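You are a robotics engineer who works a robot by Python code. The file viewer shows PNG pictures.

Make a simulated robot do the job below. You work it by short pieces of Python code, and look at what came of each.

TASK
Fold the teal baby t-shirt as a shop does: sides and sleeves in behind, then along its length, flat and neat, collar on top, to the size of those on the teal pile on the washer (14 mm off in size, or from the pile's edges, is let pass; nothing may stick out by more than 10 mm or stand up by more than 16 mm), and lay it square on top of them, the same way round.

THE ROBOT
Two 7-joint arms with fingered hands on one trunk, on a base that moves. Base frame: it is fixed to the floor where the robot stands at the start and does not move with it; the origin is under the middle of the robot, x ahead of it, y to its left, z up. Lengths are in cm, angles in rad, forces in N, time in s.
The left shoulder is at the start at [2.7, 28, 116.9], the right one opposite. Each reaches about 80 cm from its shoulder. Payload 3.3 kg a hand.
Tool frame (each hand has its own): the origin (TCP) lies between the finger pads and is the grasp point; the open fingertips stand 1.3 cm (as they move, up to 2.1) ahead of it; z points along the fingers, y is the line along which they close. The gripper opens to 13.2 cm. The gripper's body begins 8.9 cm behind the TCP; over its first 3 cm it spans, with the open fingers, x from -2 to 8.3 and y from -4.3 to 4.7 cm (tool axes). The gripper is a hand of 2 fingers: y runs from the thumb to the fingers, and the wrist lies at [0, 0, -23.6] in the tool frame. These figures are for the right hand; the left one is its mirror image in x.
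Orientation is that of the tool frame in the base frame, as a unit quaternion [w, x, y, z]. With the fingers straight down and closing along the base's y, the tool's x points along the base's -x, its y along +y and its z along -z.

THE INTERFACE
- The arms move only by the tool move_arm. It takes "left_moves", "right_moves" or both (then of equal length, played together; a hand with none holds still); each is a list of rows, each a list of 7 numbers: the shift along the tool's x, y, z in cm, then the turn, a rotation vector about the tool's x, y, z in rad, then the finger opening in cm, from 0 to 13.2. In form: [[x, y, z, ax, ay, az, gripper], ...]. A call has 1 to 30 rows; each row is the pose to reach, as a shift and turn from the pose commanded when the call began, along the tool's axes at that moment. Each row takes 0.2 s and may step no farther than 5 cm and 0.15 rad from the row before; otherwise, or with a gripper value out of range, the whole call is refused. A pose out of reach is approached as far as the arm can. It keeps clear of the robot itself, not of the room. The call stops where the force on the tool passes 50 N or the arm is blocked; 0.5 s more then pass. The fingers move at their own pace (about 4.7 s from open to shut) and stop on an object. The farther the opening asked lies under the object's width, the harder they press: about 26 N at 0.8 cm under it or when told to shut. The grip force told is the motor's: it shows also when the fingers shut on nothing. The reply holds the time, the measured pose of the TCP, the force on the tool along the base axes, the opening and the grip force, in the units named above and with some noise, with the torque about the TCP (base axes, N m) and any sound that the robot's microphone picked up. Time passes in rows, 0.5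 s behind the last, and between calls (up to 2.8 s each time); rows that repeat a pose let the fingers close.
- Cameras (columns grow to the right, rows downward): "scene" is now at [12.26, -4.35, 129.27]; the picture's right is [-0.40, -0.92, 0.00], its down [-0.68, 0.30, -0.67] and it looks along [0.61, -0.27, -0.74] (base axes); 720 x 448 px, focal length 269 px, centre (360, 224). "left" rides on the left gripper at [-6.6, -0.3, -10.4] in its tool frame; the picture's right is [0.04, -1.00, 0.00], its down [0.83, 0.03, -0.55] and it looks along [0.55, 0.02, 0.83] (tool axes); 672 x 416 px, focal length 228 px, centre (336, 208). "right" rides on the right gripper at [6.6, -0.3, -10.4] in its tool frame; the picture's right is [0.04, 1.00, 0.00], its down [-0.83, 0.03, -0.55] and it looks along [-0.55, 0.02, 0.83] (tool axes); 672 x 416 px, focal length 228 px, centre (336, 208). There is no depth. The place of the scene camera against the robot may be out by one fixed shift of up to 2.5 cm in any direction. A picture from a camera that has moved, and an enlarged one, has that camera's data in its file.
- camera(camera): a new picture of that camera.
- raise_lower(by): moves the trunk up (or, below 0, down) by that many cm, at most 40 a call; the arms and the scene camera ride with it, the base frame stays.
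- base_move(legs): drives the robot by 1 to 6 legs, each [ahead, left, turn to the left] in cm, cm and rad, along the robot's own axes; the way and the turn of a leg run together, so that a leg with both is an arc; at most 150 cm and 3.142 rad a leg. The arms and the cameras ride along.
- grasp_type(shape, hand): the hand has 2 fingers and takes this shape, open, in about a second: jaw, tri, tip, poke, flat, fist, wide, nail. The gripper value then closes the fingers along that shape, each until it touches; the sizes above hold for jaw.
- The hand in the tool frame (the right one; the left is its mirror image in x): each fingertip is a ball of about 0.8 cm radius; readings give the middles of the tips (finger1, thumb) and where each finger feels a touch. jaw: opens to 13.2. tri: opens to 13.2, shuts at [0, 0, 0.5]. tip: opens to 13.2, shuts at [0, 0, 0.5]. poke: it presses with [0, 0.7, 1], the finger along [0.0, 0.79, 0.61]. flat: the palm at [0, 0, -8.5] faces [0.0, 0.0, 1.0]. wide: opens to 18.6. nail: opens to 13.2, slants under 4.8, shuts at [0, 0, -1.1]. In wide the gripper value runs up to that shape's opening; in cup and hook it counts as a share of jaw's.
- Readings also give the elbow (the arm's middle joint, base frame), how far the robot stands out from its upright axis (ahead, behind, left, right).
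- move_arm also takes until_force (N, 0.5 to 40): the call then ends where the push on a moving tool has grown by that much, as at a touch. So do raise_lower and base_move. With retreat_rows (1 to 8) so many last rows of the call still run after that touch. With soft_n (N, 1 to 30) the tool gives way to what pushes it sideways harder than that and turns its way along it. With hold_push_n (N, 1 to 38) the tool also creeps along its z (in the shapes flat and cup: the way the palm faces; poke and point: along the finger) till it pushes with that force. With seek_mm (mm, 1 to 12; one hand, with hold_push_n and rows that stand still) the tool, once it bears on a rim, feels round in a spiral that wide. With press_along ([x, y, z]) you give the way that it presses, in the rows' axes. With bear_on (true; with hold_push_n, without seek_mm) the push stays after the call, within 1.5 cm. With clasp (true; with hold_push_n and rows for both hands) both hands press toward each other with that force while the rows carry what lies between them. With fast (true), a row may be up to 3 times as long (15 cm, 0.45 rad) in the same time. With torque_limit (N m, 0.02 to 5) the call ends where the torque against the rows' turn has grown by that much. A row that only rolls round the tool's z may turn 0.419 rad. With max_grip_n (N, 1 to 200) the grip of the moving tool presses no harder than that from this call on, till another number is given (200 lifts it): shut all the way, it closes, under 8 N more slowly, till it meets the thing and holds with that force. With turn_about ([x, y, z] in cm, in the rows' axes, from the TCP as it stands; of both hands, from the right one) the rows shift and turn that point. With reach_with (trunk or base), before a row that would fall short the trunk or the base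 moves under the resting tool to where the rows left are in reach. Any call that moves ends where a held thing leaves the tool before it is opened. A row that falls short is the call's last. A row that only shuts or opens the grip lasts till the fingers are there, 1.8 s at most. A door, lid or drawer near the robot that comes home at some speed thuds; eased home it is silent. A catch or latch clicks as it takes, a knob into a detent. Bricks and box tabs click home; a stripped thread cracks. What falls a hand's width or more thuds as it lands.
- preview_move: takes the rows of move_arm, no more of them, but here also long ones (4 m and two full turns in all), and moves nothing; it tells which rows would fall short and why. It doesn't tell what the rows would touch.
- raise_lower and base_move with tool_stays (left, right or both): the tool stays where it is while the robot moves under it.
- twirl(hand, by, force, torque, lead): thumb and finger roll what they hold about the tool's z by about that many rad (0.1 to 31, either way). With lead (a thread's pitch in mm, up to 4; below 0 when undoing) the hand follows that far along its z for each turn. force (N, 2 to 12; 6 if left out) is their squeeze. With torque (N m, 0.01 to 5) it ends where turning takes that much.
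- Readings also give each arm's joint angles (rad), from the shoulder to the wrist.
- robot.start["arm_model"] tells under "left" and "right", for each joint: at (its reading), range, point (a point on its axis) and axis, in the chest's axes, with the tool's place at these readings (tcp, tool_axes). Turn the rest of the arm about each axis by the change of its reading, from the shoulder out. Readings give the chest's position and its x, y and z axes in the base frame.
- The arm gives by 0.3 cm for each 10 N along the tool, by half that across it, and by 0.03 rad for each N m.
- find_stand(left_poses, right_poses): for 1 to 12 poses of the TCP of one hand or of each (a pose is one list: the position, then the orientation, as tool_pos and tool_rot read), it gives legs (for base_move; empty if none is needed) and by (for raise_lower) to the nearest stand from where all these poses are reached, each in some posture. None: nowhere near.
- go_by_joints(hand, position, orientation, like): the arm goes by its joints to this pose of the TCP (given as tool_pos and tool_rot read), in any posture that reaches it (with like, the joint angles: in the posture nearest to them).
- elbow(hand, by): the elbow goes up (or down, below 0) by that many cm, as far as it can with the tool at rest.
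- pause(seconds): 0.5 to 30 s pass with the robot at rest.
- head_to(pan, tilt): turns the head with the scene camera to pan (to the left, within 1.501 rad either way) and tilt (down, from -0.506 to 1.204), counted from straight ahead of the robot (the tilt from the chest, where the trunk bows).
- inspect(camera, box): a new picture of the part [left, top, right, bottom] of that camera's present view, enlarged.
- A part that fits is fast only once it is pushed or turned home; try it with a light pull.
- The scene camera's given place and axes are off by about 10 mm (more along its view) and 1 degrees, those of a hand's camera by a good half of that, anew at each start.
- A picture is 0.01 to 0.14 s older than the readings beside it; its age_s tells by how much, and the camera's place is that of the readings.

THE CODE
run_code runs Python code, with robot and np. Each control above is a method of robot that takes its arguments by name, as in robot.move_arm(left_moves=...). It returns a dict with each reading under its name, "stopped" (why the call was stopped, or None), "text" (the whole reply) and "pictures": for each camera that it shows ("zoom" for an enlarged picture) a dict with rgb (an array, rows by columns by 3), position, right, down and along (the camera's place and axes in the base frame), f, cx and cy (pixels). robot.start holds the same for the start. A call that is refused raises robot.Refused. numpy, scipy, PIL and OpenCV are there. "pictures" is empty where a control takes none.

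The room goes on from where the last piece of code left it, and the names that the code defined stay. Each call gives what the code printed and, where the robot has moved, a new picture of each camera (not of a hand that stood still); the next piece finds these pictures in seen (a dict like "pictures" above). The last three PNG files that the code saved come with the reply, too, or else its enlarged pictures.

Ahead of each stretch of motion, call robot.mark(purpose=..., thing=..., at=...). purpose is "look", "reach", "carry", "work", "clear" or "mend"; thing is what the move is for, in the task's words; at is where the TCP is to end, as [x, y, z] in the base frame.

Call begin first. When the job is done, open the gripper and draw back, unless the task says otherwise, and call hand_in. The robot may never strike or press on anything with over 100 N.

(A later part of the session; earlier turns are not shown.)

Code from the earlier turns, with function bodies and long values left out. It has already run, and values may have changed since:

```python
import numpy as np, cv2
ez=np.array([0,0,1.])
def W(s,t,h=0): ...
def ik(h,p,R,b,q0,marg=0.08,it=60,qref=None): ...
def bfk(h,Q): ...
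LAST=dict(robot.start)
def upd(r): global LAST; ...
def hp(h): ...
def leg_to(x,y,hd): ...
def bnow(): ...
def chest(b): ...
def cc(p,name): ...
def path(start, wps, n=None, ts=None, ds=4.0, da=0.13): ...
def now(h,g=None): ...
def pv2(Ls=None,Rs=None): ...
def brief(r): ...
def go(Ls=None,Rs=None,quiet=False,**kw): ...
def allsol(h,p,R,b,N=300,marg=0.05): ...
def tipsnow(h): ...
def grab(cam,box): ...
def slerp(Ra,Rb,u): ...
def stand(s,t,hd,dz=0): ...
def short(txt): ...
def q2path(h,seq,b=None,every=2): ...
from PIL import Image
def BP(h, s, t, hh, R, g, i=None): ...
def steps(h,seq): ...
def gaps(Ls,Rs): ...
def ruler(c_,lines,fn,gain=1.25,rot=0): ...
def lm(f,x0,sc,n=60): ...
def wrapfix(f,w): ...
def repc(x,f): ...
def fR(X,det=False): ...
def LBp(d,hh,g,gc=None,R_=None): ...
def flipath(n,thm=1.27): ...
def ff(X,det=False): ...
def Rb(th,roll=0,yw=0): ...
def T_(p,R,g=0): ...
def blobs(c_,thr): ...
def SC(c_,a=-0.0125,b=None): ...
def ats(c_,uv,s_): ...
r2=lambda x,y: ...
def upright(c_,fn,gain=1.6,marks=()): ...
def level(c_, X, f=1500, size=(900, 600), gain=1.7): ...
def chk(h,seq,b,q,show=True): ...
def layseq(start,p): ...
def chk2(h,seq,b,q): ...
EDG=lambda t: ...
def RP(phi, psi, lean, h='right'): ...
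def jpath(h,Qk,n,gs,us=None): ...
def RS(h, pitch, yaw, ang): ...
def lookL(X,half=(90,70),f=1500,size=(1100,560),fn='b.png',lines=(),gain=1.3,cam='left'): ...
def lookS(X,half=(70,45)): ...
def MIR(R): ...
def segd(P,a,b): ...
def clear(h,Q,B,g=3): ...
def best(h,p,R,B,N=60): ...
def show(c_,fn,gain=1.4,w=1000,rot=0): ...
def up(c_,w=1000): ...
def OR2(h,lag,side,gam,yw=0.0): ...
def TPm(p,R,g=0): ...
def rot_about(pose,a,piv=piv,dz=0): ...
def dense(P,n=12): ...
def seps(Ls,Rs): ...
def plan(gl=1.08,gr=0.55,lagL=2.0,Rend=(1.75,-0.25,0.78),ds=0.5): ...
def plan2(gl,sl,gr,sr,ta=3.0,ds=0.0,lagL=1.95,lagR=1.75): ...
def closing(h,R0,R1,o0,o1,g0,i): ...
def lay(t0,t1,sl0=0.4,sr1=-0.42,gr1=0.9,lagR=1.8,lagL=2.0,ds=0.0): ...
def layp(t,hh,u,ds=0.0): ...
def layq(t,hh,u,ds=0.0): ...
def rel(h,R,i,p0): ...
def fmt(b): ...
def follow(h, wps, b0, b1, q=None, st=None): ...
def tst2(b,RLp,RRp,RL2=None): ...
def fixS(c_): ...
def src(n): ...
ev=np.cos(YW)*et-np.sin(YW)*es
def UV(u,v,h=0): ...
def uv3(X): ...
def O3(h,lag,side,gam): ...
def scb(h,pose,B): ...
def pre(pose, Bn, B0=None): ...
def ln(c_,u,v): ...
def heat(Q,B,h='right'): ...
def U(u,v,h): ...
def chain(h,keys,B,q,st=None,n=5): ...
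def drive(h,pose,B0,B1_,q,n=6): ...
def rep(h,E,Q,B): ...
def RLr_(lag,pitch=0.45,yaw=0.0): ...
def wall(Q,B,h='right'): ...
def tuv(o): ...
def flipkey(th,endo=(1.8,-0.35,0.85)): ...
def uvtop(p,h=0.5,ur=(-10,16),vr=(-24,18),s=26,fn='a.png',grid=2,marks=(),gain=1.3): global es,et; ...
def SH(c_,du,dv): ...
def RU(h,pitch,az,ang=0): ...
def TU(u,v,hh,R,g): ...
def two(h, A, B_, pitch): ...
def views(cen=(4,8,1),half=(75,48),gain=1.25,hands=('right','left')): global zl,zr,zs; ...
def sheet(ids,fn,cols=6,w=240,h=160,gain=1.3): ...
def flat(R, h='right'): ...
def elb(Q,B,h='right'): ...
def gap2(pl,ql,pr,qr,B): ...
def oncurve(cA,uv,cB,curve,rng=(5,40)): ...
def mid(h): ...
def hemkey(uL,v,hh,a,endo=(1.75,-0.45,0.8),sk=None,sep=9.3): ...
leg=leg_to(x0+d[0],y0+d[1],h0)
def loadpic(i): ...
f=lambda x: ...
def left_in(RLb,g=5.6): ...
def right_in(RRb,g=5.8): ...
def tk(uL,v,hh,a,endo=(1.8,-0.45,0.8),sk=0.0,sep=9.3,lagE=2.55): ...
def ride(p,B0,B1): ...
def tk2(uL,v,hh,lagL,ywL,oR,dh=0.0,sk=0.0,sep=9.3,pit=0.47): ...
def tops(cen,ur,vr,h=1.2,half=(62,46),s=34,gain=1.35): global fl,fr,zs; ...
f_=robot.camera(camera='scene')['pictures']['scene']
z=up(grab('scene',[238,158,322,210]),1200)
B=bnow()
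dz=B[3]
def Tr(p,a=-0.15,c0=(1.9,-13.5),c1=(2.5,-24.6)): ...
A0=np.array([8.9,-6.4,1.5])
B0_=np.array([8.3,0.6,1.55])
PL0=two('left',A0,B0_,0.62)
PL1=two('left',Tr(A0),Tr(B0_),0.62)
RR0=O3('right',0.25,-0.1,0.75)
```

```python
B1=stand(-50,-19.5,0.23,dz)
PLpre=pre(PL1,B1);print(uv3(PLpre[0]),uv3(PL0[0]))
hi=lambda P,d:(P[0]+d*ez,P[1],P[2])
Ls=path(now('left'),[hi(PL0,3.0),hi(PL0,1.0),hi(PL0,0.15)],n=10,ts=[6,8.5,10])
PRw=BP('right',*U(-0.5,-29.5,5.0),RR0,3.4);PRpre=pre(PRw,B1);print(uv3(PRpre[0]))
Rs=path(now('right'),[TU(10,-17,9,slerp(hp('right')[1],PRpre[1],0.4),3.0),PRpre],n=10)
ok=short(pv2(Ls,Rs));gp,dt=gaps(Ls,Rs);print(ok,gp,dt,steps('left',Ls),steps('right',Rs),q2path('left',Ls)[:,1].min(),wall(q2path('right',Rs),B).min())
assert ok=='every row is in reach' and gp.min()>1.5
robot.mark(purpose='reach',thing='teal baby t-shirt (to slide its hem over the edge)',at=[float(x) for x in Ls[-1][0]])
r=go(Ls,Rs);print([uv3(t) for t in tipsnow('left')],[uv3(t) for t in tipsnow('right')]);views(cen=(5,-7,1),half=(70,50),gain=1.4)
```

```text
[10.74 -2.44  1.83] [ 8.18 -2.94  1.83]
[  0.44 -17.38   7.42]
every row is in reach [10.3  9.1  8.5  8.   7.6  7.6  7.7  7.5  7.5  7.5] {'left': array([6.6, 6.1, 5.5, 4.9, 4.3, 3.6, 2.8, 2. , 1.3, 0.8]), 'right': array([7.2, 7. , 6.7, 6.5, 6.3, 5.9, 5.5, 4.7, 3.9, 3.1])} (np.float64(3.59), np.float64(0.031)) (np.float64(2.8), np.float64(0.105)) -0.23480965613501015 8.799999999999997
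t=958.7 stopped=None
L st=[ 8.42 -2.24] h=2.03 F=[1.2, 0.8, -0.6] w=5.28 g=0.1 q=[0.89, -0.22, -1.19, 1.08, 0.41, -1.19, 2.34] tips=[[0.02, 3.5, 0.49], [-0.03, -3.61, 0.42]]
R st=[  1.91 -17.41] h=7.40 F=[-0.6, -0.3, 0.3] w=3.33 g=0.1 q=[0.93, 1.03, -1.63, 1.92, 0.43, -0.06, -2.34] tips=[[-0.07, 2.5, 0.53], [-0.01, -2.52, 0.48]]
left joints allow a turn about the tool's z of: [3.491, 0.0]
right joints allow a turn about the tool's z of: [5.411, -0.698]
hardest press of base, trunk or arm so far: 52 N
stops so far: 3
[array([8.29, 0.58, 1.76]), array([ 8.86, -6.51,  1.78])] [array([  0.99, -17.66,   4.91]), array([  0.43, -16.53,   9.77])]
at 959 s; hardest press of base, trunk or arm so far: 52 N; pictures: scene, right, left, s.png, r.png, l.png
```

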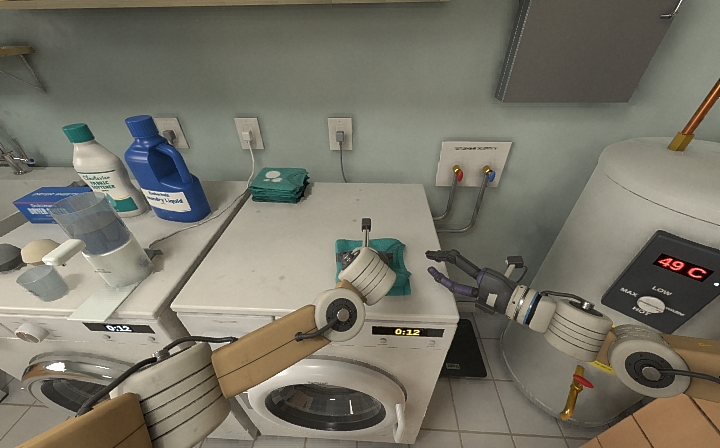

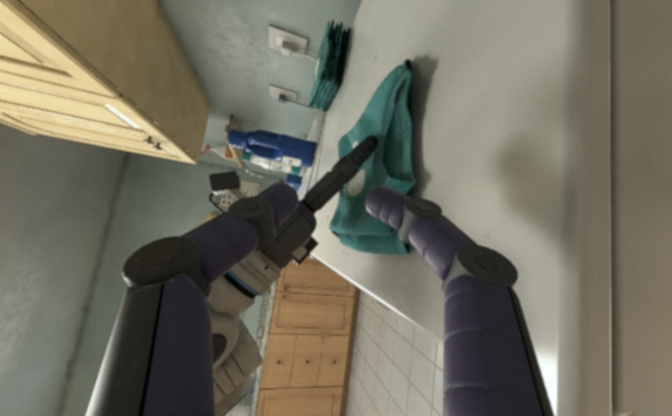

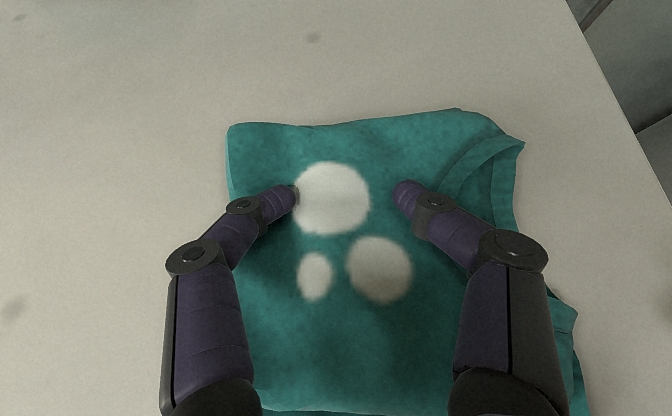

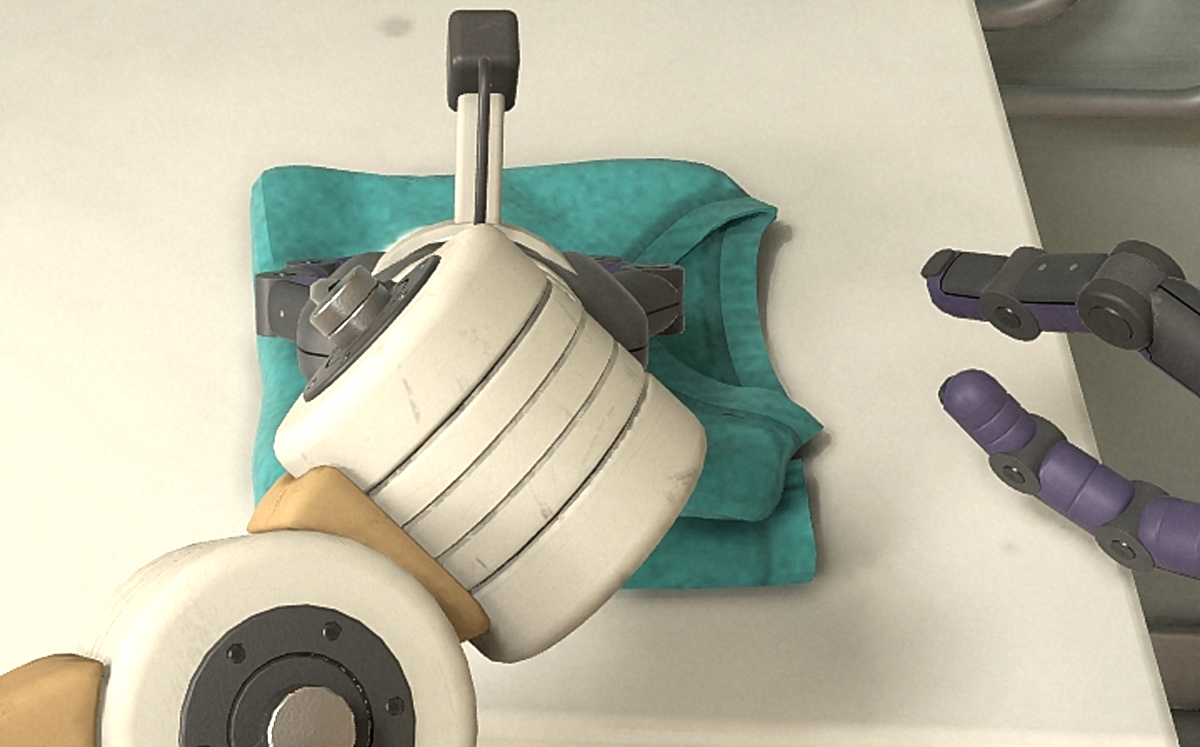

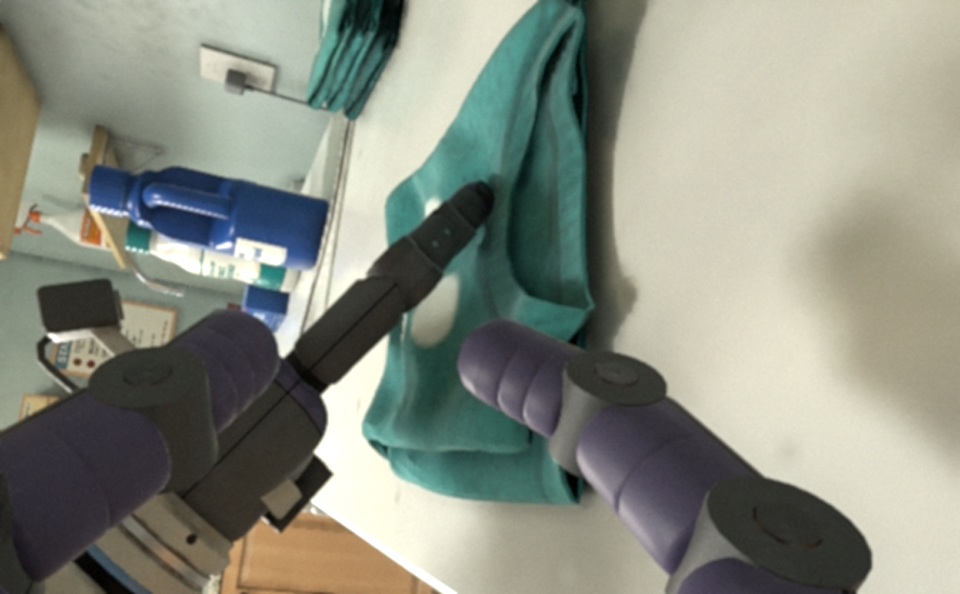

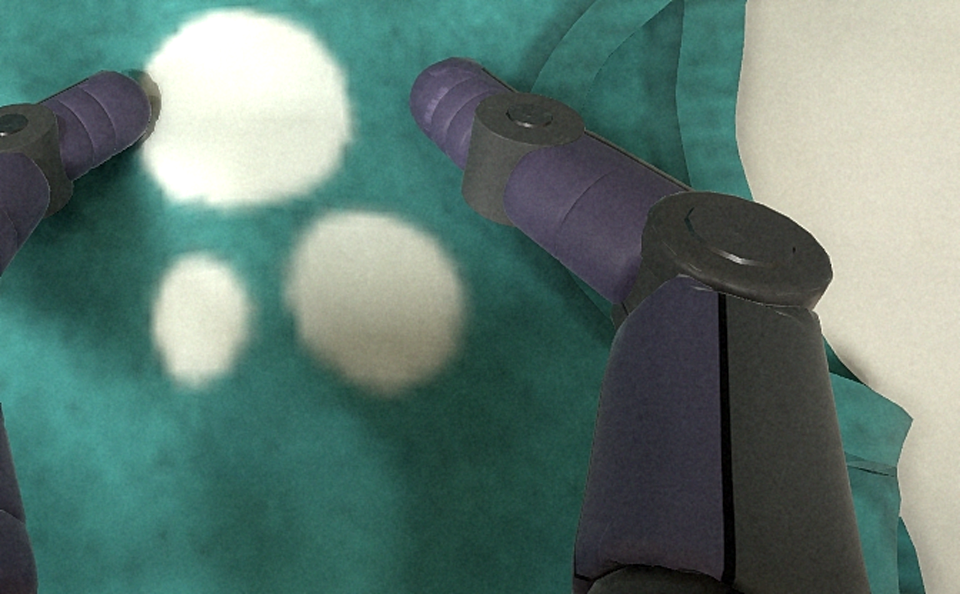

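```python
robot.mark(purpose='carry',thing='teal baby t-shirt (slide its hem over the edge)',at=[float(x) for x in PL1[0]])
Ls=[hi(PL0,-0.05),hi(PL0,-0.22),hi(PL0,-0.25)]
r=go(Ls,None);print([uv3(t) for t in tipsnow('left')]);print([l for l in r['text'].split('\n') if 'left' in l and ('touch' in l or 'force' in l)])
```

```text
t=959.4 stopped=None
L st=[ 8.41 -2.28] h=1.76 F=[1.5, 1.3, 2.1] w=5.36 g=0.1 q=[0.89, -0.22, -1.2, 1.07, 0.42, -1.18, 2.35] tips=[[0.02, 3.5, 0.49], [-0.03, -3.61, 0.42]]
R st=[  1.85 -17.33] h=7.42 F=[-0.3, 0.0, 0.5] w=3.33 g=0.1 q=[0.93, 1.03, -1.63, 1.92, 0.43, -0.06, -2.34] tips=[[-0.07, 2.5, 0.53], [-0.01, -2.52, 0.48]]
left joints allow a turn about the tool's z of: [3.491, 0.0]
hardest press of base, trunk or arm so far: 52 N
stops so far: 3
[array([8.27, 0.54, 1.49]), array([ 8.85, -6.55,  1.51])]
['left_ft_force: [1.5, 1.3, 2.1]', 'left_gripper_force: 0.1']
at 959 s; hardest press of base, trunk or arm so far: 52 N; pictures: scene
```

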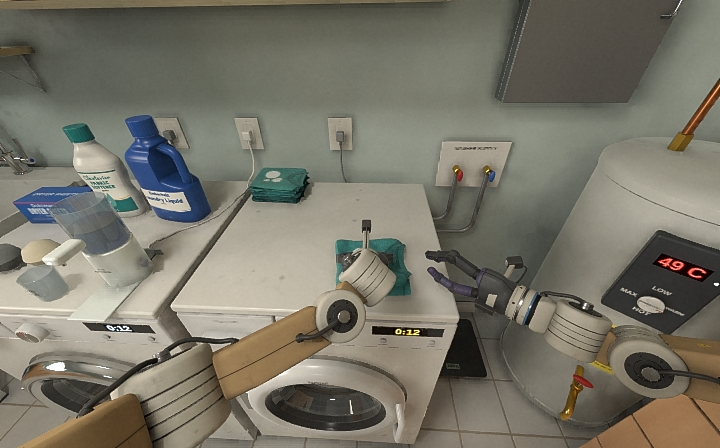

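```python
Ls=path(now('left'),[hi(PLpre,-0.27)],n=5)
ok=short(pv2(Ls,None));print(ok);assert ok=='every row is in reach'
r=go(Ls,None)
Qd=np.array(LAST['right_joint angles']);print('wall after',wall(Qd,B1),heat(Qd,B1))
assert wall(Qd,B1)[0]>0.0
leg=leg_to(*B1[:3]);print(leg)
```

```text
every row is in reach
t=960.9 stopped=None
L st=[10.81 -1.61] h=1.66 F=[-0.6, -0.5, 6.7] w=5.40 g=0.0 q=[0.89, -0.22, -1.06, 1.0, 0.28, -1.03, 2.31] tips=[[0.02, 3.5, 0.49], [0.03, -3.59, 0.58]]
R st=[  1.85 -17.34] h=7.42 F=[-0.3, -0.1, 0.5] w=3.33 g=0.2 q=[0.93, 1.03, -1.63, 1.92, 0.43, -0.06, -2.34] tips=[[-0.07, 2.5, 0.53], [-0.01, -2.52, 0.48]]
left joints allow a turn about the tool's z of: [3.316, 0.0]
hardest press of base, trunk or arm so far: 52 N
stops so far: 3
wall after [-1.] [25.7]
Traceback (most recent call last):
  File "code607", line 5, in <module>
    assert wall(Qd,B1)[0]>0.0
           ^^^^^^^^^^^^^^^^^^
AssertionError
at 961 s; hardest press of base, trunk or arm so far: 52 N; pictures: scene, left
```

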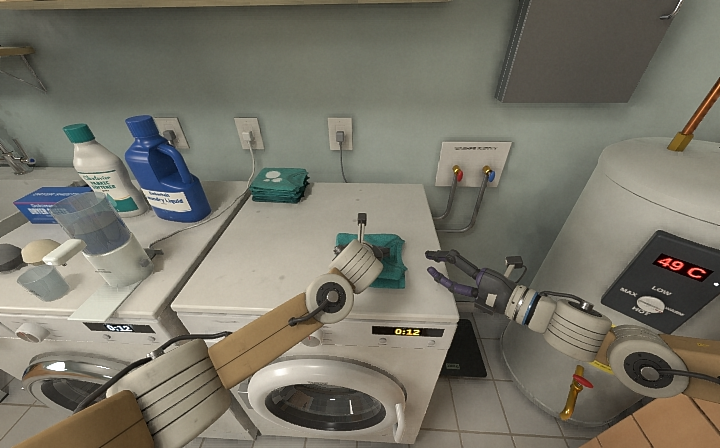

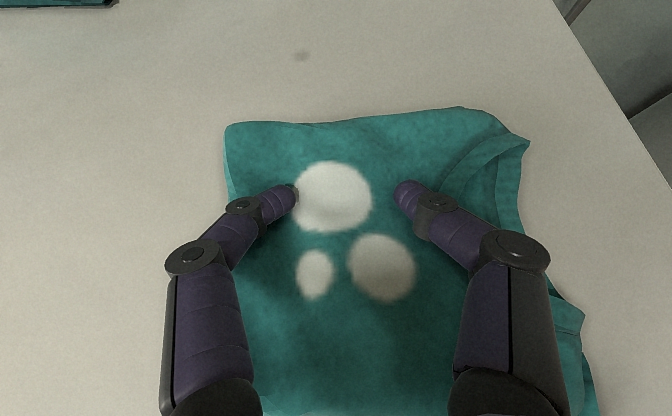

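```python
def parts(Q,B,h='right'):
    c,Cx=chest(B);T,R,P,A=bfk(h,np.atleast_2d(Q));P=c+P@Cx.T;return np.array([[uv3(x) for x in p[[1,2,3,4]]] for p in P]).round(0)
print(parts(Qd,B1)[0].tolist(),LAST['right_elbow'])
for nm,p in (('pre',PRw),('pre2',BP('right',*U(3.0,-27.5,4.5),RR0,3.4)),('pinch',BP('right',*U(2.0,-24.3,-1.5),RR0,3.0))):
    Qs,Es=allsol('right',p[0],p[1],B1,N=120,marg=0.1);dj,dt,db=clear('right',Qs,B1);w=wall(Qs,B1);o=np.argsort(Qs[:,0])
    print(nm)
    for i in o[::max(1,len(o)//14)]: print('  ',Qs[i].round(2),w[i].round(1),dj[i].round(1),db[i].round(1),parts(Qs[i],B1)[0][2])
```

```text
[[-47.0, -43.0, 32.0], [-43.0, -50.0, 29.0], [-32.0, -66.0, 21.0], [-22.0, -52.0, 11.0]] [27.3, -76.9, 106.2]
pre
   [ 0.12  0.37  0.04  1.86 -0.82 -0.12 -2.85] 11.3 72.5 8.3 [-41. -53.   5.]
   [ 0.13  0.27  0.16  1.85 -0.96 -0.16 -2.9 ] 12.7 72.5 6.8 [-41. -51.   5.]
   [ 0.13  0.27  0.16  1.85 -0.96 -0.16 -2.9 ] 12.7 72.5 6.8 [-41. -51.   5.]
   [ 0.13  0.27  0.16  1.85 -0.96 -0.16 -2.9 ] 12.7 72.5 6.8 [-41. -51.   5.]
   [ 0.18  0.69 -0.36  1.89 -0.38 -0.03 -2.67] 4.3 72.5 12.5 [-40. -60.  10.]
   [ 0.36  0.89 -0.76  1.9  -0.05 -0.01 -2.53] 0.7 72.5 15.0 [-37. -64.  14.]
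   [ 0.48  0.95 -0.96  1.9   0.08 -0.01 -2.48] -0.2 72.5 15.7 [-36. -65.  16.]
   [ 0.57  0.98 -1.11  1.9   0.16 -0.01 -2.44] -0.6 72.5 16.0 [-35. -65.  17.]
   [ 0.63  1.   -1.2   1.9   0.21 -0.01 -2.42] -0.7 72.5 16.2 [-35. -65.  18.]
   [ 0.85  1.02 -1.52  1.89  0.38 -0.03 -2.35] -1.0 72.5 16.7 [-33. -66.  20.]
   [ 1.01  1.02 -1.75  1.89  0.49 -0.04 -2.3 ] -0.8 72.5 16.9 [-31. -65.  22.]
   [ 1.17  0.99 -1.98  1.88  0.61 -0.06 -2.26] -0.3 72.5 16.9 [-30. -65.  24.]
   [ 1.35  0.93 -2.28  1.87  0.78 -0.1  -2.19] 0.8 72.5 16.8 [-27. -64.  26.]
   [ 1.4   0.89 -2.37  1.86  0.84 -0.12 -2.16] 1.4 72.5 16.6 [-27. -63.  26.]
   [ 1.45  0.86 -2.46  1.85  0.9  -0.14 -2.14] 2.0 72.5 16.5 [-26. -63.  27.]
pre2
   [ 0.24  0.34 -0.06  1.71 -0.77 -0.12 -2.9 ] 12.6 70.4 8.1 [-38. -52.   6.]
   [ 0.24  0.34 -0.06  1.71 -0.77 -0.12 -2.9 ] 12.6 70.4 8.1 [-38. -52.   6.]
   [ 0.24  0.34 -0.06  1.71 -0.77 -0.12 -2.9 ] 12.6 70.4 8.1 [-38. -52.   6.]
   [ 0.26  0.46 -0.22  1.73 -0.6  -0.07 -2.81] 9.7 70.4 9.8 [-37. -55.   7.]
   [ 0.34  0.64 -0.49  1.75 -0.35 -0.02 -2.67] 6.0 70.4 12.1 [-36. -59.  10.]
   [ 0.51  0.8  -0.86  1.76 -0.07  0.01 -2.52] 3.0 70.4 14.2 [-34. -62.  14.]
   [ 0.58  0.84 -1.    1.76  0.03  0.01 -2.47] 2.4 70.4 14.7 [-33. -62.  15.]
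   [ 0.65  0.86 -1.11  1.75  0.1   0.   -2.43] 2.0 70.4 15.0 [-33. -63.  16.]
   [ 0.74  0.89 -1.26  1.75  0.19 -0.   -2.39] 1.7 70.4 15.4 [-32. -63.  17.]
   [ 0.86  0.9  -1.45  1.75  0.3  -0.01 -2.33] 1.5 70.4 15.8 [-30. -63.  19.]
   [ 0.99  0.9  -1.65  1.74  0.41 -0.03 -2.27] 1.5 70.4 16.0 [-29. -63.  20.]
   [ 1.28  0.84 -2.11  1.72  0.67 -0.09 -2.13] 2.7 70.4 16.0 [-26. -62.  24.]
   [ 1.33  0.82 -2.21  1.71  0.73 -0.11 -2.09] 3.2 70.4 16.0 [-25. -61.  25.]
   [ 1.38  0.79 -2.31  1.71  0.79 -0.13 -2.06] 3.8 70.4 15.8 [-25. -61.  26.]
   [ 1.46  0.73 -2.46  1.69  0.89 -0.17 -2.  ] 5.0 70.4 15.5 [-23. -60.  27.]
pinch
   [ 0.22 -0.07  0.33  1.47 -1.07 -0.25  2.89] 18.3 67.2 1.9 [-39. -41.   4.]
   [ 0.23 -0.09  0.37  1.46 -1.11 -0.27  2.87] 18.3 67.2 1.6 [-39. -41.   4.]
   [ 0.24 -0.12  0.43  1.45 -1.15 -0.31  2.84] 18.4 67.2 1.2 [-38. -40.   4.]
   [ 0.26  0.46 -0.47  1.58 -0.35  0.05 -2.9 ] 10.4 67.2 9.3 [-38. -54.   7.]
   [ 0.26  0.46 -0.47  1.58 -0.35  0.05 -2.9 ] 10.4 67.2 9.3 [-38. -54.   7.]
   [ 0.26 -0.16  0.49  1.44 -1.19 -0.35  2.8 ] 18.5 67.2 0.8 [-38. -39.   5.]
   [ 0.27 -0.19  0.54  1.43 -1.22 -0.37  2.78] 18.6 67.2 0.5 [-38. -38.   5.]
   [ 0.29  0.51 -0.58  1.59 -0.26  0.06 -2.84] 9.2 67.2 10.1 [-37. -55.   8.]
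   [ 0.4   0.62 -0.84  1.59 -0.04  0.08 -2.7 ] 7.0 67.2 11.7 [-35. -58.  10.]
   [ 0.55  0.7  -1.13  1.59  0.17  0.07 -2.57] 5.6 67.2 12.9 [-33. -59.  12.]
   [ 0.69  0.73 -1.37  1.58  0.33  0.05 -2.46] 5.1 67.2 13.6 [-31. -59.  14.]
   [ 0.81  0.74 -1.58  1.57  0.46  0.03 -2.38] 5.1 67.2 14.0 [-29. -60.  16.]
   [ 1.    0.71 -1.92  1.55  0.67 -0.04 -2.24] 5.8 67.2 14.2 [-27. -59.  18.]
   [ 1.16  0.64 -2.23  1.52  0.86 -0.12 -2.11] 7.3 67.2 14.1 [-24. -57.  20.]
   [ 1.21  0.61 -2.34  1.5   0.93 -0.16 -2.06] 8.1 67.2 13.9 [-23. -56.  21.]
at 961 s; hardest press of base, trunk or arm so far: 52 N; pictures: none, as the robot has not moved
```

```python
robot.mark(purpose='carry',thing='teal baby t-shirt (slide its hem over the edge)',at=[float(x) for x in PL1[0]])
r=upd(robot.elbow(hand='right',by=-12));Qd=np.array(LAST['right_joint angles']);print(Qd,wall(Qd,B1),parts(Qd,B1)[0].tolist(),r['stopped'])
assert wall(Qd,B1)[0]>3.0
r=upd(robot.base_move(legs=[leg_to(*B1[:3])]));brief(r);print(bnow(),B1,wall(LAST['right_joint angles'],bnow()),[uv3(t) for t in tipsnow('left')],[uv3(t) for t in tipsnow('right')])
views(cen=(4,-21,1),half=(66,46),gain=1.4)
fl=cc(robot.camera(camera='left')['pictures']['left'],'left');uvtop(fl,h=1.0,ur=(-6,20),vr=(-30,-4),s=34,fn='l.png',grid=2)
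```

```text
[ 0.178  0.703 -0.374  1.922 -0.367 -0.049 -2.655] [4.] [[-47.0, -43.0, 32.0], [-46.0, -49.0, 26.0], [-40.0, -61.0, 10.0], [-22.0, -51.0, 11.0]] None
t=964.4 stopped=None
L st=[ 11.49 -14.14] h=1.63 F=[1.6, 0.9, 5.7] w=4.26 g=0.9 q=[0.89, -0.22, -1.07, 1.0, 0.28, -1.03, 2.31] tips=[[-0.01, 3.05, 0.5], [-0.02, -2.75, 0.39]]
R st=[  1.36 -29.26] h=7.44 F=[-0.4, 0.5, 0.4] w=3.33 g=0.1 q=[0.18, 0.71, -0.38, 1.92, -0.36, -0.05, -2.65] tips=[[-0.07, 2.5, 0.53], [-0.01, -2.52, 0.48]]
hardest press of base, trunk or arm so far: 52 N
stops so far: 3
(-2.83, -40.42, 0.236, 0.21999999999999886) (np.float64(-2.8339789104674122), np.float64(-40.75948279291546), 0.23, 0.2599999999999909) [4.3] [array([ 10.85, -12.05,   1.35]), array([ 10.41, -17.83,   1.42])] [array([ -0.57, -29.46,   4.95]), array([ -1.06, -28.29,   9.81])]
at 965 s; hardest press of base, trunk or arm so far: 52 N; pictures: scene, right, left, s.png, r.png, l.png
```

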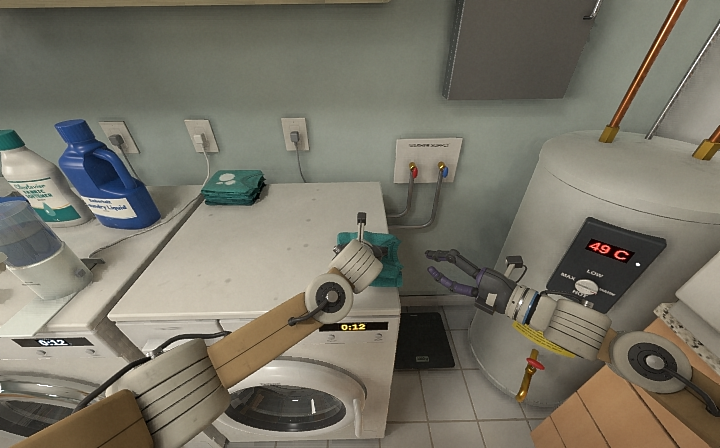

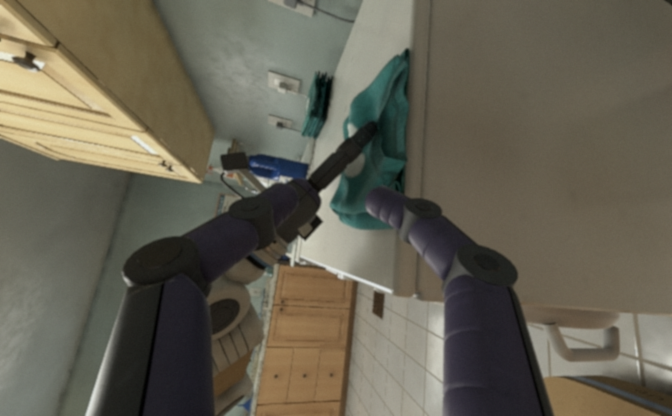

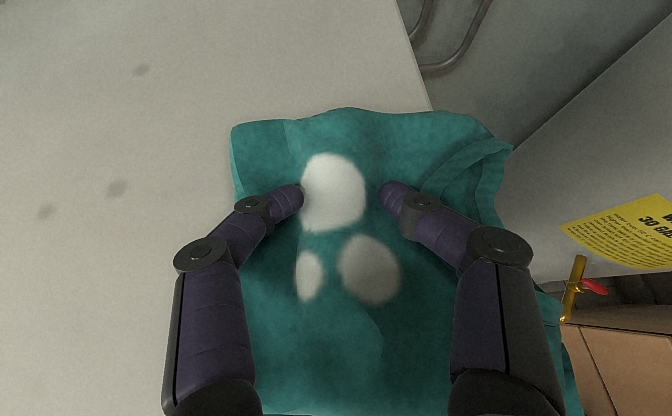

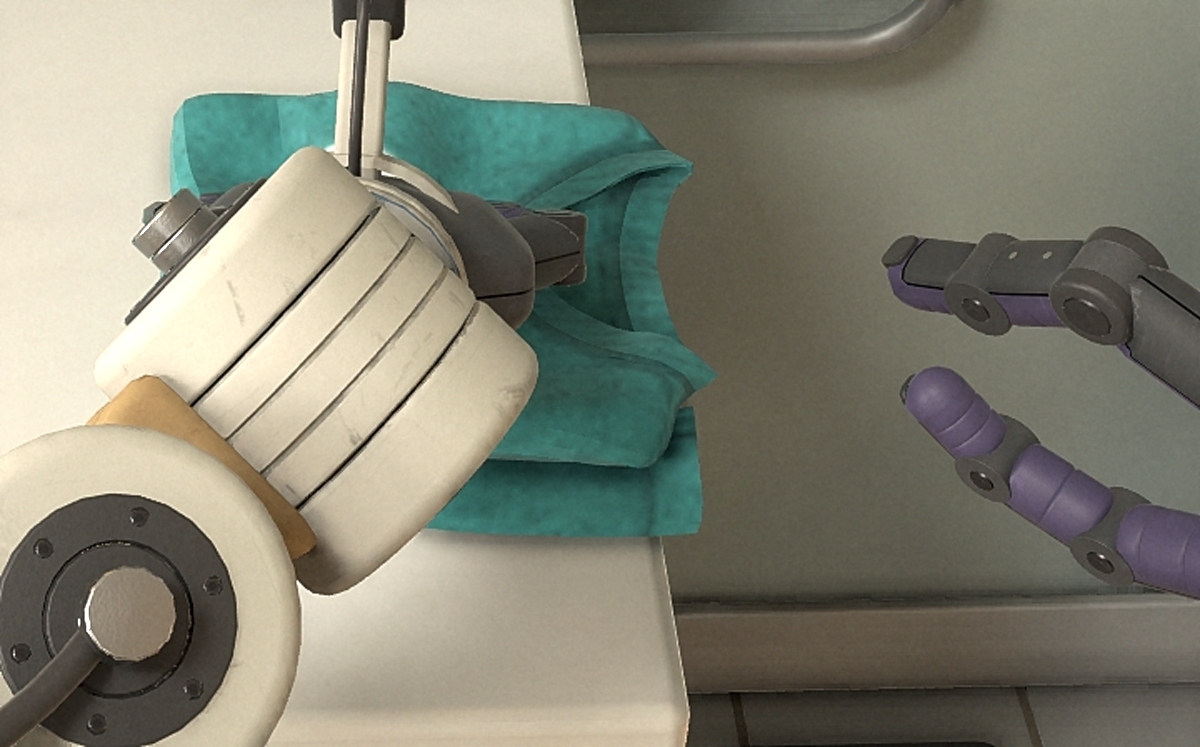

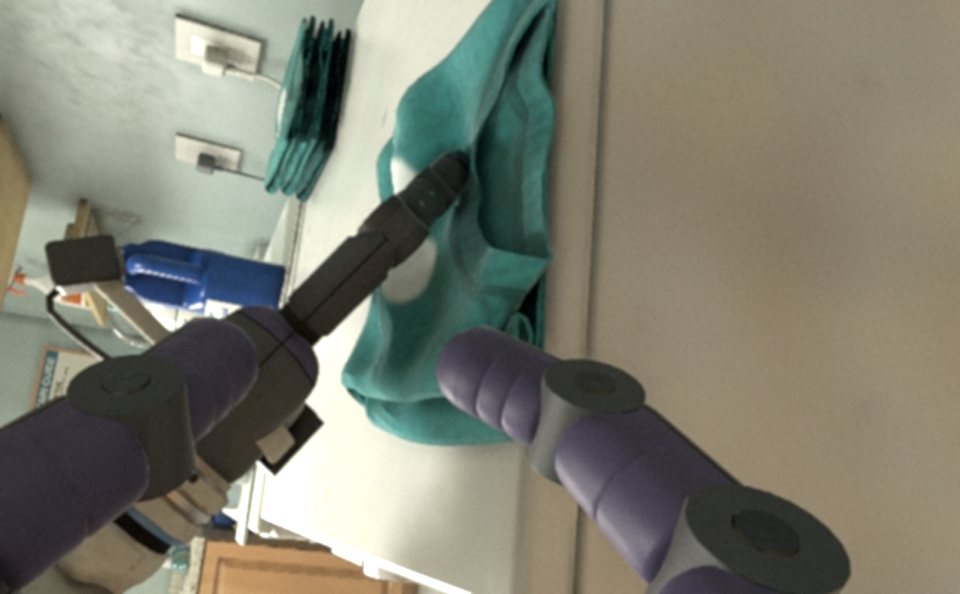

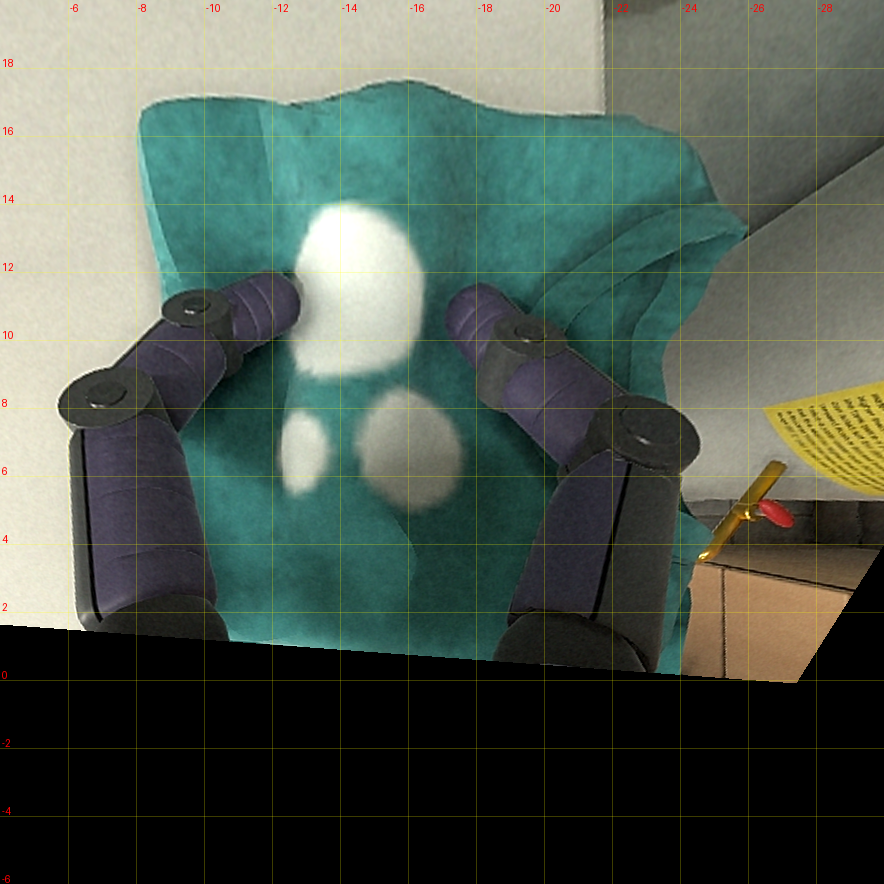

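```python
B=bnow();pL,RL_,_=now('left')
Ls=[(pL+0.07*ez*min(1,(i+1)/2)-0.2*ev*min(1,(i+1)/4),RL_,g) for i,g in enumerate([4.6,5.0,5.4,5.5,5.5,5.5,5.5])]
Rs=path(now('right'),[BP('right',*U(-0.3,-28.6,1.5),RR0,3.6),BP('right',*U(0.0,-27.0,-1.6),RR0,3.6)],n=7)
ok=short(pv2(Ls,Rs));print(ok,gaps(Ls,Rs)[0].min(),wall(q2path('right',Rs),B));assert ok=='every row is in reach'
robot.mark(purpose='reach',thing='teal baby t-shirt (hem corner of the near flap)',at=[float(x) for x in Rs[-1][0]])
r=go(Ls,Rs);print([uv3(t) for t in tipsnow('left')],[uv3(t) for t in tipsnow('right')],wall(LAST['right_joint angles'],bnow()))
zs=up(SH(lookS(W(*U(3,-24,1)),half=(36,26)),0.15,-0.8),1100);ruler(zs,[],'s.png',1.5)
zr=up(grab('right',[250,70,450,260]),1000);ruler(zr,[],'r.png',1.6,rot=-1)
```

```text
every row is in reach 6.4 [4.4 4.9 5.3 5.8 6.3 6.9 7.5]
t=966.6 stopped=None
L st=[ 11.52 -14.32] h=1.75 F=[1.0, 0.8, 0.0] w=3.86 g=2.0 q=[0.89, -0.22, -1.07, 1.0, 0.28, -1.04, 2.31] tips=[[0.07, 2.35, 0.39], [-0.02, -2.75, 0.39]]
R st=[  1.67 -26.6 ] h=0.94 F=[-0.4, 0.1, 0.5] w=3.50 g=0.0 q=[0.18, 0.58, -0.48, 1.7, -0.29, 0.06, -2.83] tips=[[0.03, 2.61, 0.49], [0.0, -2.59, 0.5]]
left joints allow a turn about the tool's z of: [3.491, 0.0]
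right joints allow a turn about the tool's z of: [6.283, -0.349]
hardest press of base, trunk or arm so far: 52 N
stops so far: 3
[array([ 10.68, -12.92,   1.47]), array([ 10.42, -18.01,   1.54])] [array([ 2.000e-02, -2.696e+01, -1.620e+00]), array([ -0.52, -25.65,   3.38])] [7.6]
at 967 s; hardest press of base, trunk or arm so far: 52 N; pictures: scene, right, s.png, r.png
```

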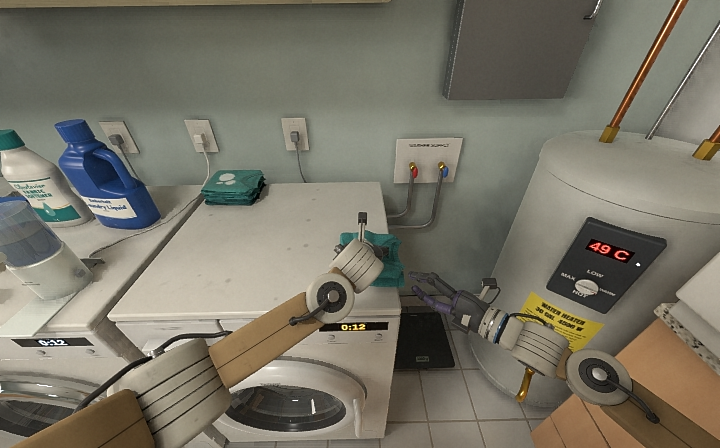

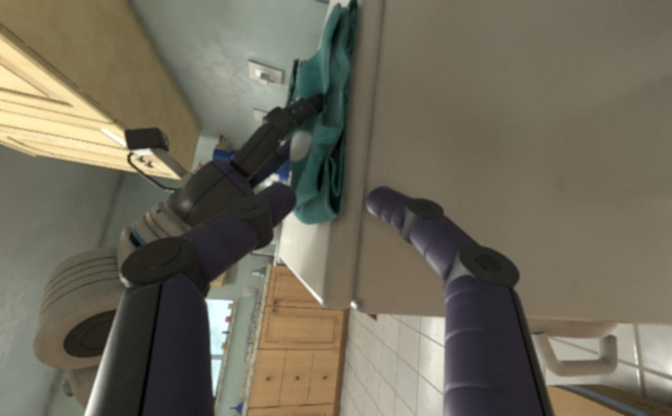

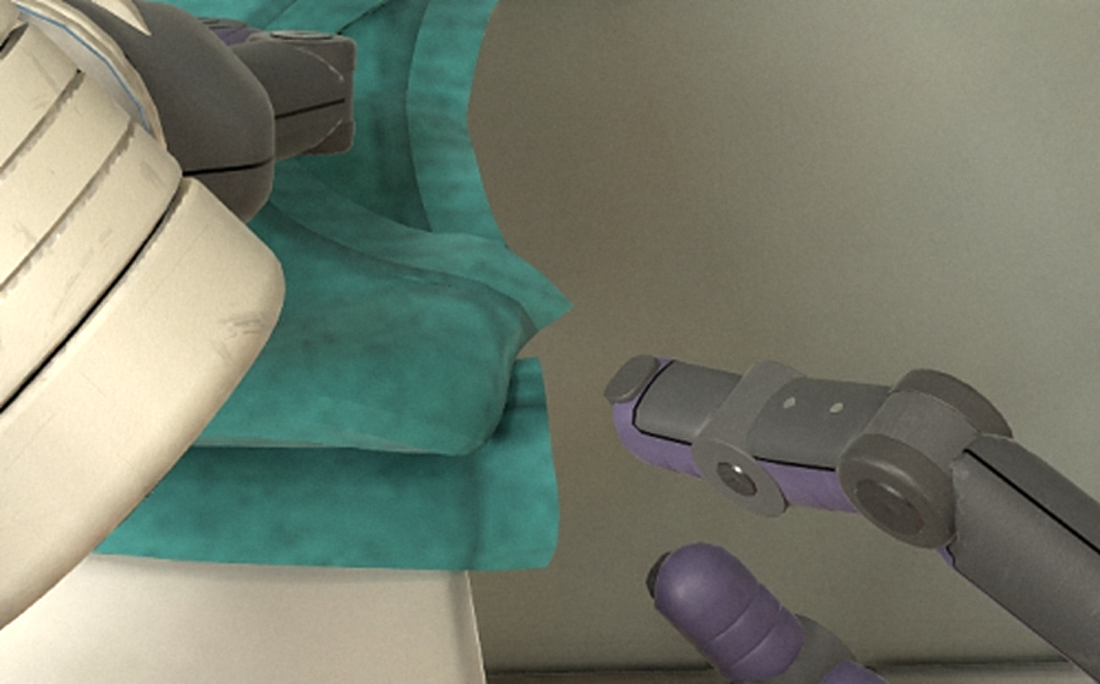

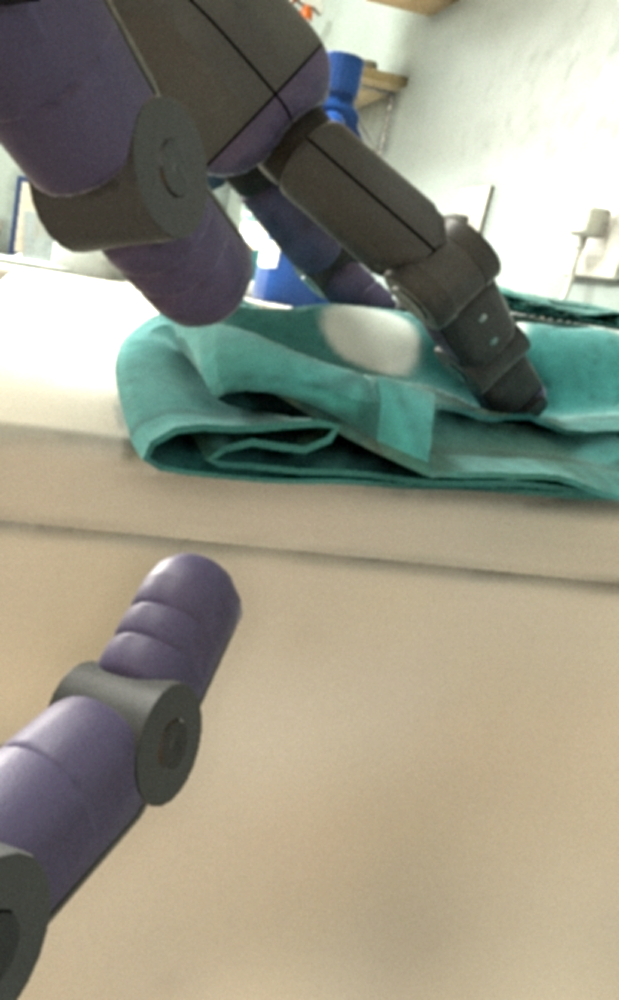

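```python
zr=up(grab('right',[305,140,365,230]),720);ruler(zr,[],'r.png',1.7,rot=-1)
zr2=up(grab('right',[305,0,375,130]),560);ruler(zr2,[],'a.png',1.9,rot=-1)
print(uv3(zr['position']),zr['rgb'].shape)
zl=up(grab('left',[200,80,672,416]),1100);ruler(zl,[],'l.png',1.5)
```

```text
[ -2.71 -37.63   3.55] (446, 720, 3)
at 967 s; hardest press of base, trunk or arm so far: 52 N; pictures: r.png, a.png, l.png
```

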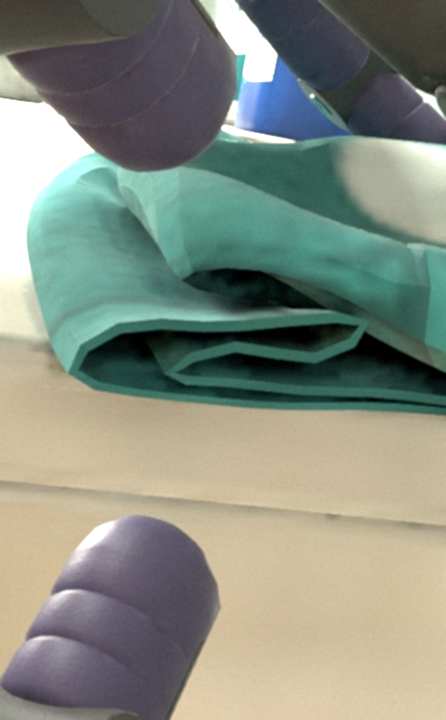

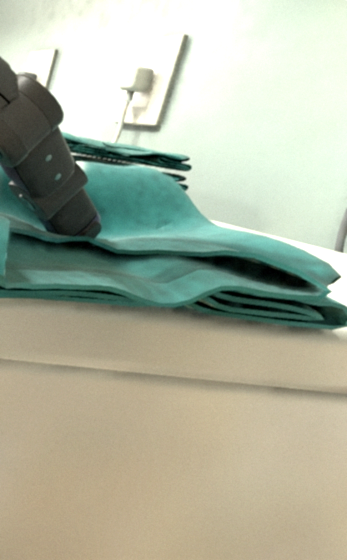

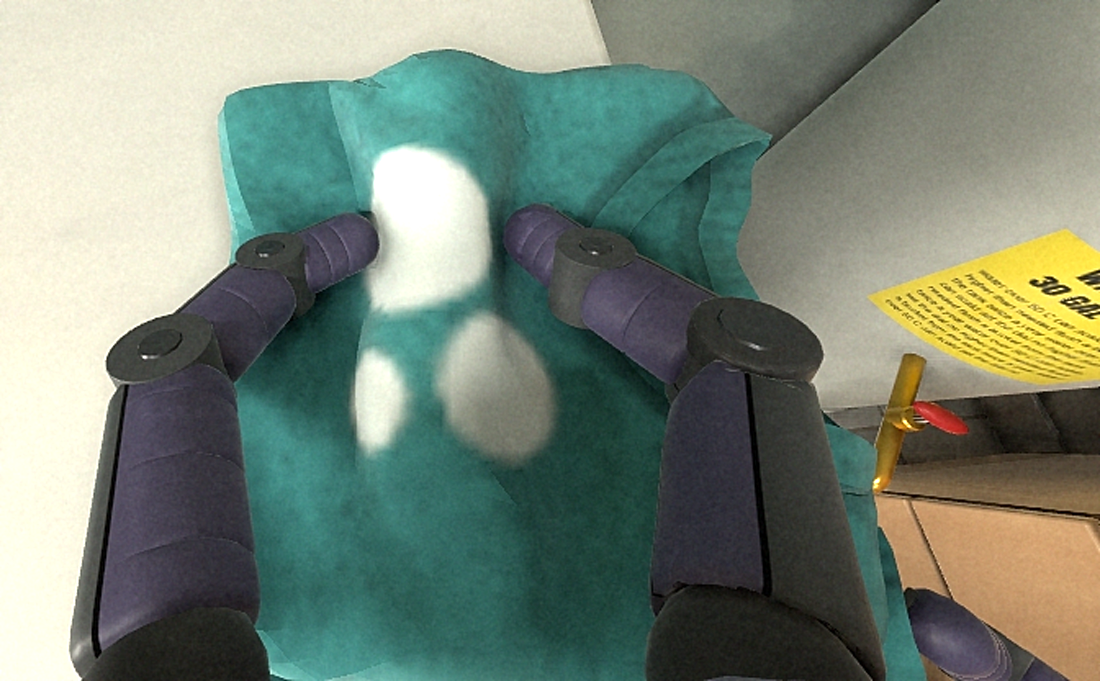

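```python
pL,RL_,_=now('left');dv=RL_[:,1]
Ls=[(pL+dv*0.85*a,RL_,g) for a,g in [(0.3,5.9),(0.6,5.9),(0.9,5.9),(1,5.9),(1,5.9)]]
robot.mark(purpose='mend',thing='teal baby t-shirt (ridge between the fingers)',at=[float(x) for x in Ls[-1][0]])
r=go(Ls,None);print([uv3(t) for t in tipsnow('left')])
zs=up(SH(lookS(W(*U(3,-24,1)),half=(36,26)),0.15,-0.8),1100);ruler(zs,[],'s.png',1.5)
zr=up(grab('right',[305,140,365,230]),720);ruler(zr,[],'r.png',1.7,rot=-1)
```

```text
t=968.2 stopped=None
L st=[ 11.48 -13.48] h=1.75 F=[1.3, 0.9, 0.2] w=5.02 g=5.9 q=[0.88, -0.2, -1.06, 1.03, 0.28, -1.05, 2.3] tips=[[0.06, 3.0, 0.34], [-0.03, -3.29, 0.4]]
R st=[  1.69 -26.62] h=0.87 F=[-0.3, 0.3, 0.5] w=3.50 g=0.1 q=[0.18, 0.58, -0.48, 1.7, -0.29, 0.06, -2.83] tips=[[0.03, 2.61, 0.49], [0.0, -2.59, 0.5]]
left joints allow a turn about the tool's z of: [3.665, 0.0]
hardest press of base, trunk or arm so far: 52 N
stops so far: 3
[array([ 10.72, -11.42,   1.51]), array([ 10.44, -17.71,   1.54])]
at 969 s; hardest press of base, trunk or arm so far: 52 N; pictures: scene, left, s.png, r.png
```

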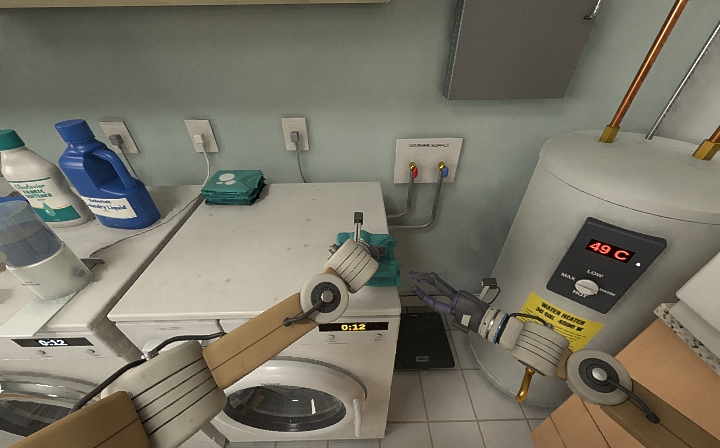

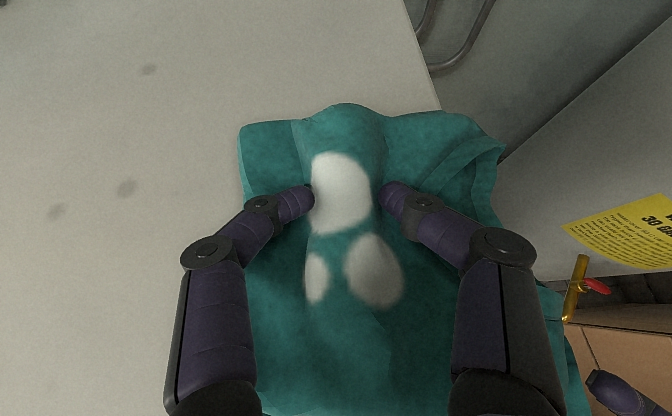

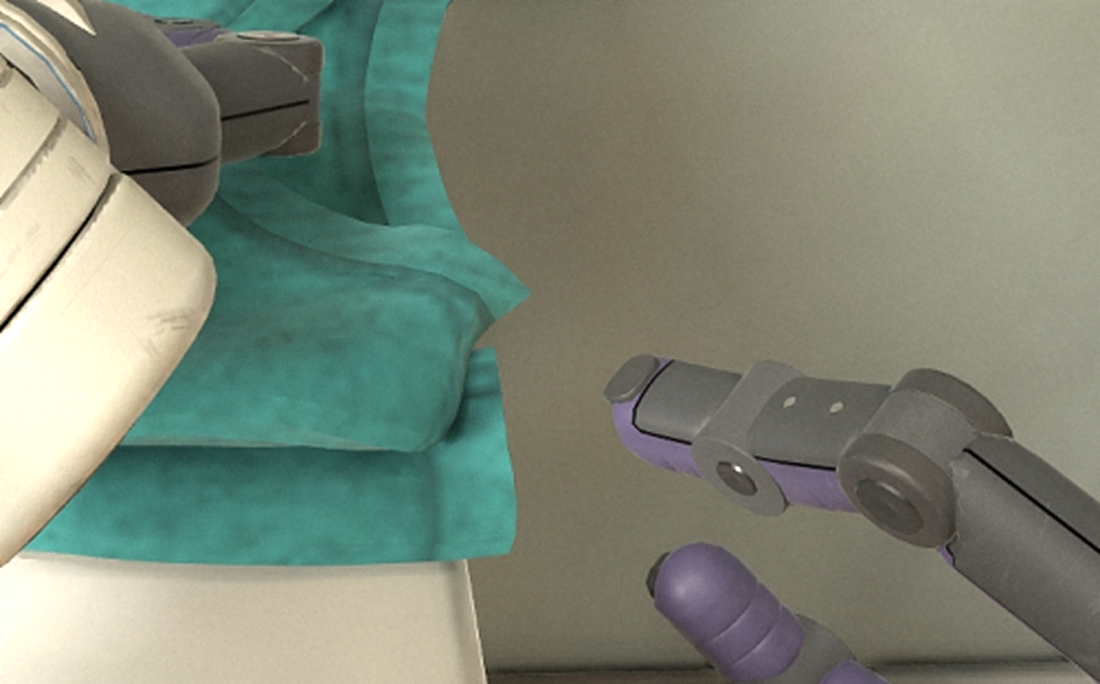

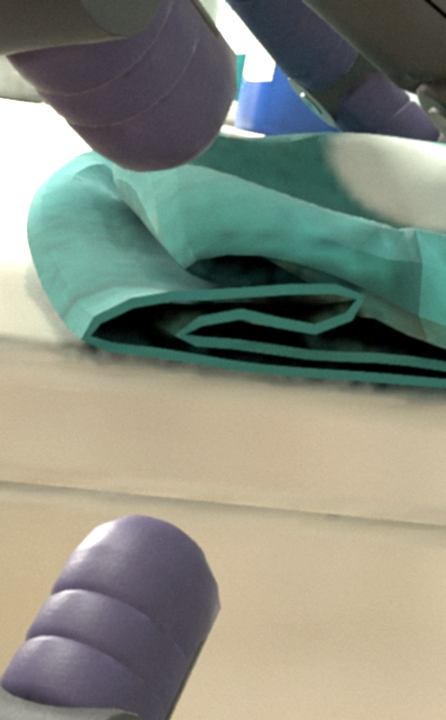

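```python
pL,RL_,_=now('left');print(LAST['left_width'])
Ls=[(pL-0.13*ez*min(1,i+1)+dv*0.0*i,RL_,g) for i,g in enumerate([6.2,6.6,7.0,7.4,7.6])]
Ls+=[(pL+h_*ez,RL_,g) for h_,g in [(0.8,7.7),(2.2,7.7),(3.2,7.7)]]
r=go(Ls,None);print([uv3(t) for t in tipsnow('left')])
zs=up(SH(lookS(W(*U(6,-18,1)),half=(60,40)),0.15,-0.8),1100);ruler(zs,[],'s.png',1.5)
zr=up(grab('right',[270,60,400,240]),900);ruler(zr,[],'r.png',1.7,rot=-1)
fl=cc(robot.camera(camera='left')['pictures']['left'],'left');uvtop(fl,h=1.3,ur=(-4,20),vr=(-28,-4),s=34,fn='l.png',grid=2)
```

```text
5.02
t=972.2 stopped=None
L st=[ 11.52 -13.46] h=4.86 F=[1.4, 0.5, -1.9] w=7.58 g=0.1 q=[0.91, -0.19, -1.02, 1.11, 0.28, -1.13, 2.26] tips=[[0.02, 4.54, 0.54], [-0.01, -4.6, 0.55]]
R st=[  1.69 -26.64] h=0.87 F=[-0.3, 0.2, 0.5] w=3.50 g=0.1 q=[0.18, 0.58, -0.48, 1.7, -0.29, 0.06, -2.83] tips=[[0.03, 2.61, 0.49], [0.0, -2.59, 0.5]]
left joints allow a turn about the tool's z of: [4.014, -0.175]
hardest press of base, trunk or arm so far: 52 N
stops so far: 3
[array([11.04, -9.88,  4.54]), array([ 10.51, -19.01,   4.54])]
at 972 s; hardest press of base, trunk or arm so far: 52 N; pictures: scene, left, s.png, r.png, l.png
```

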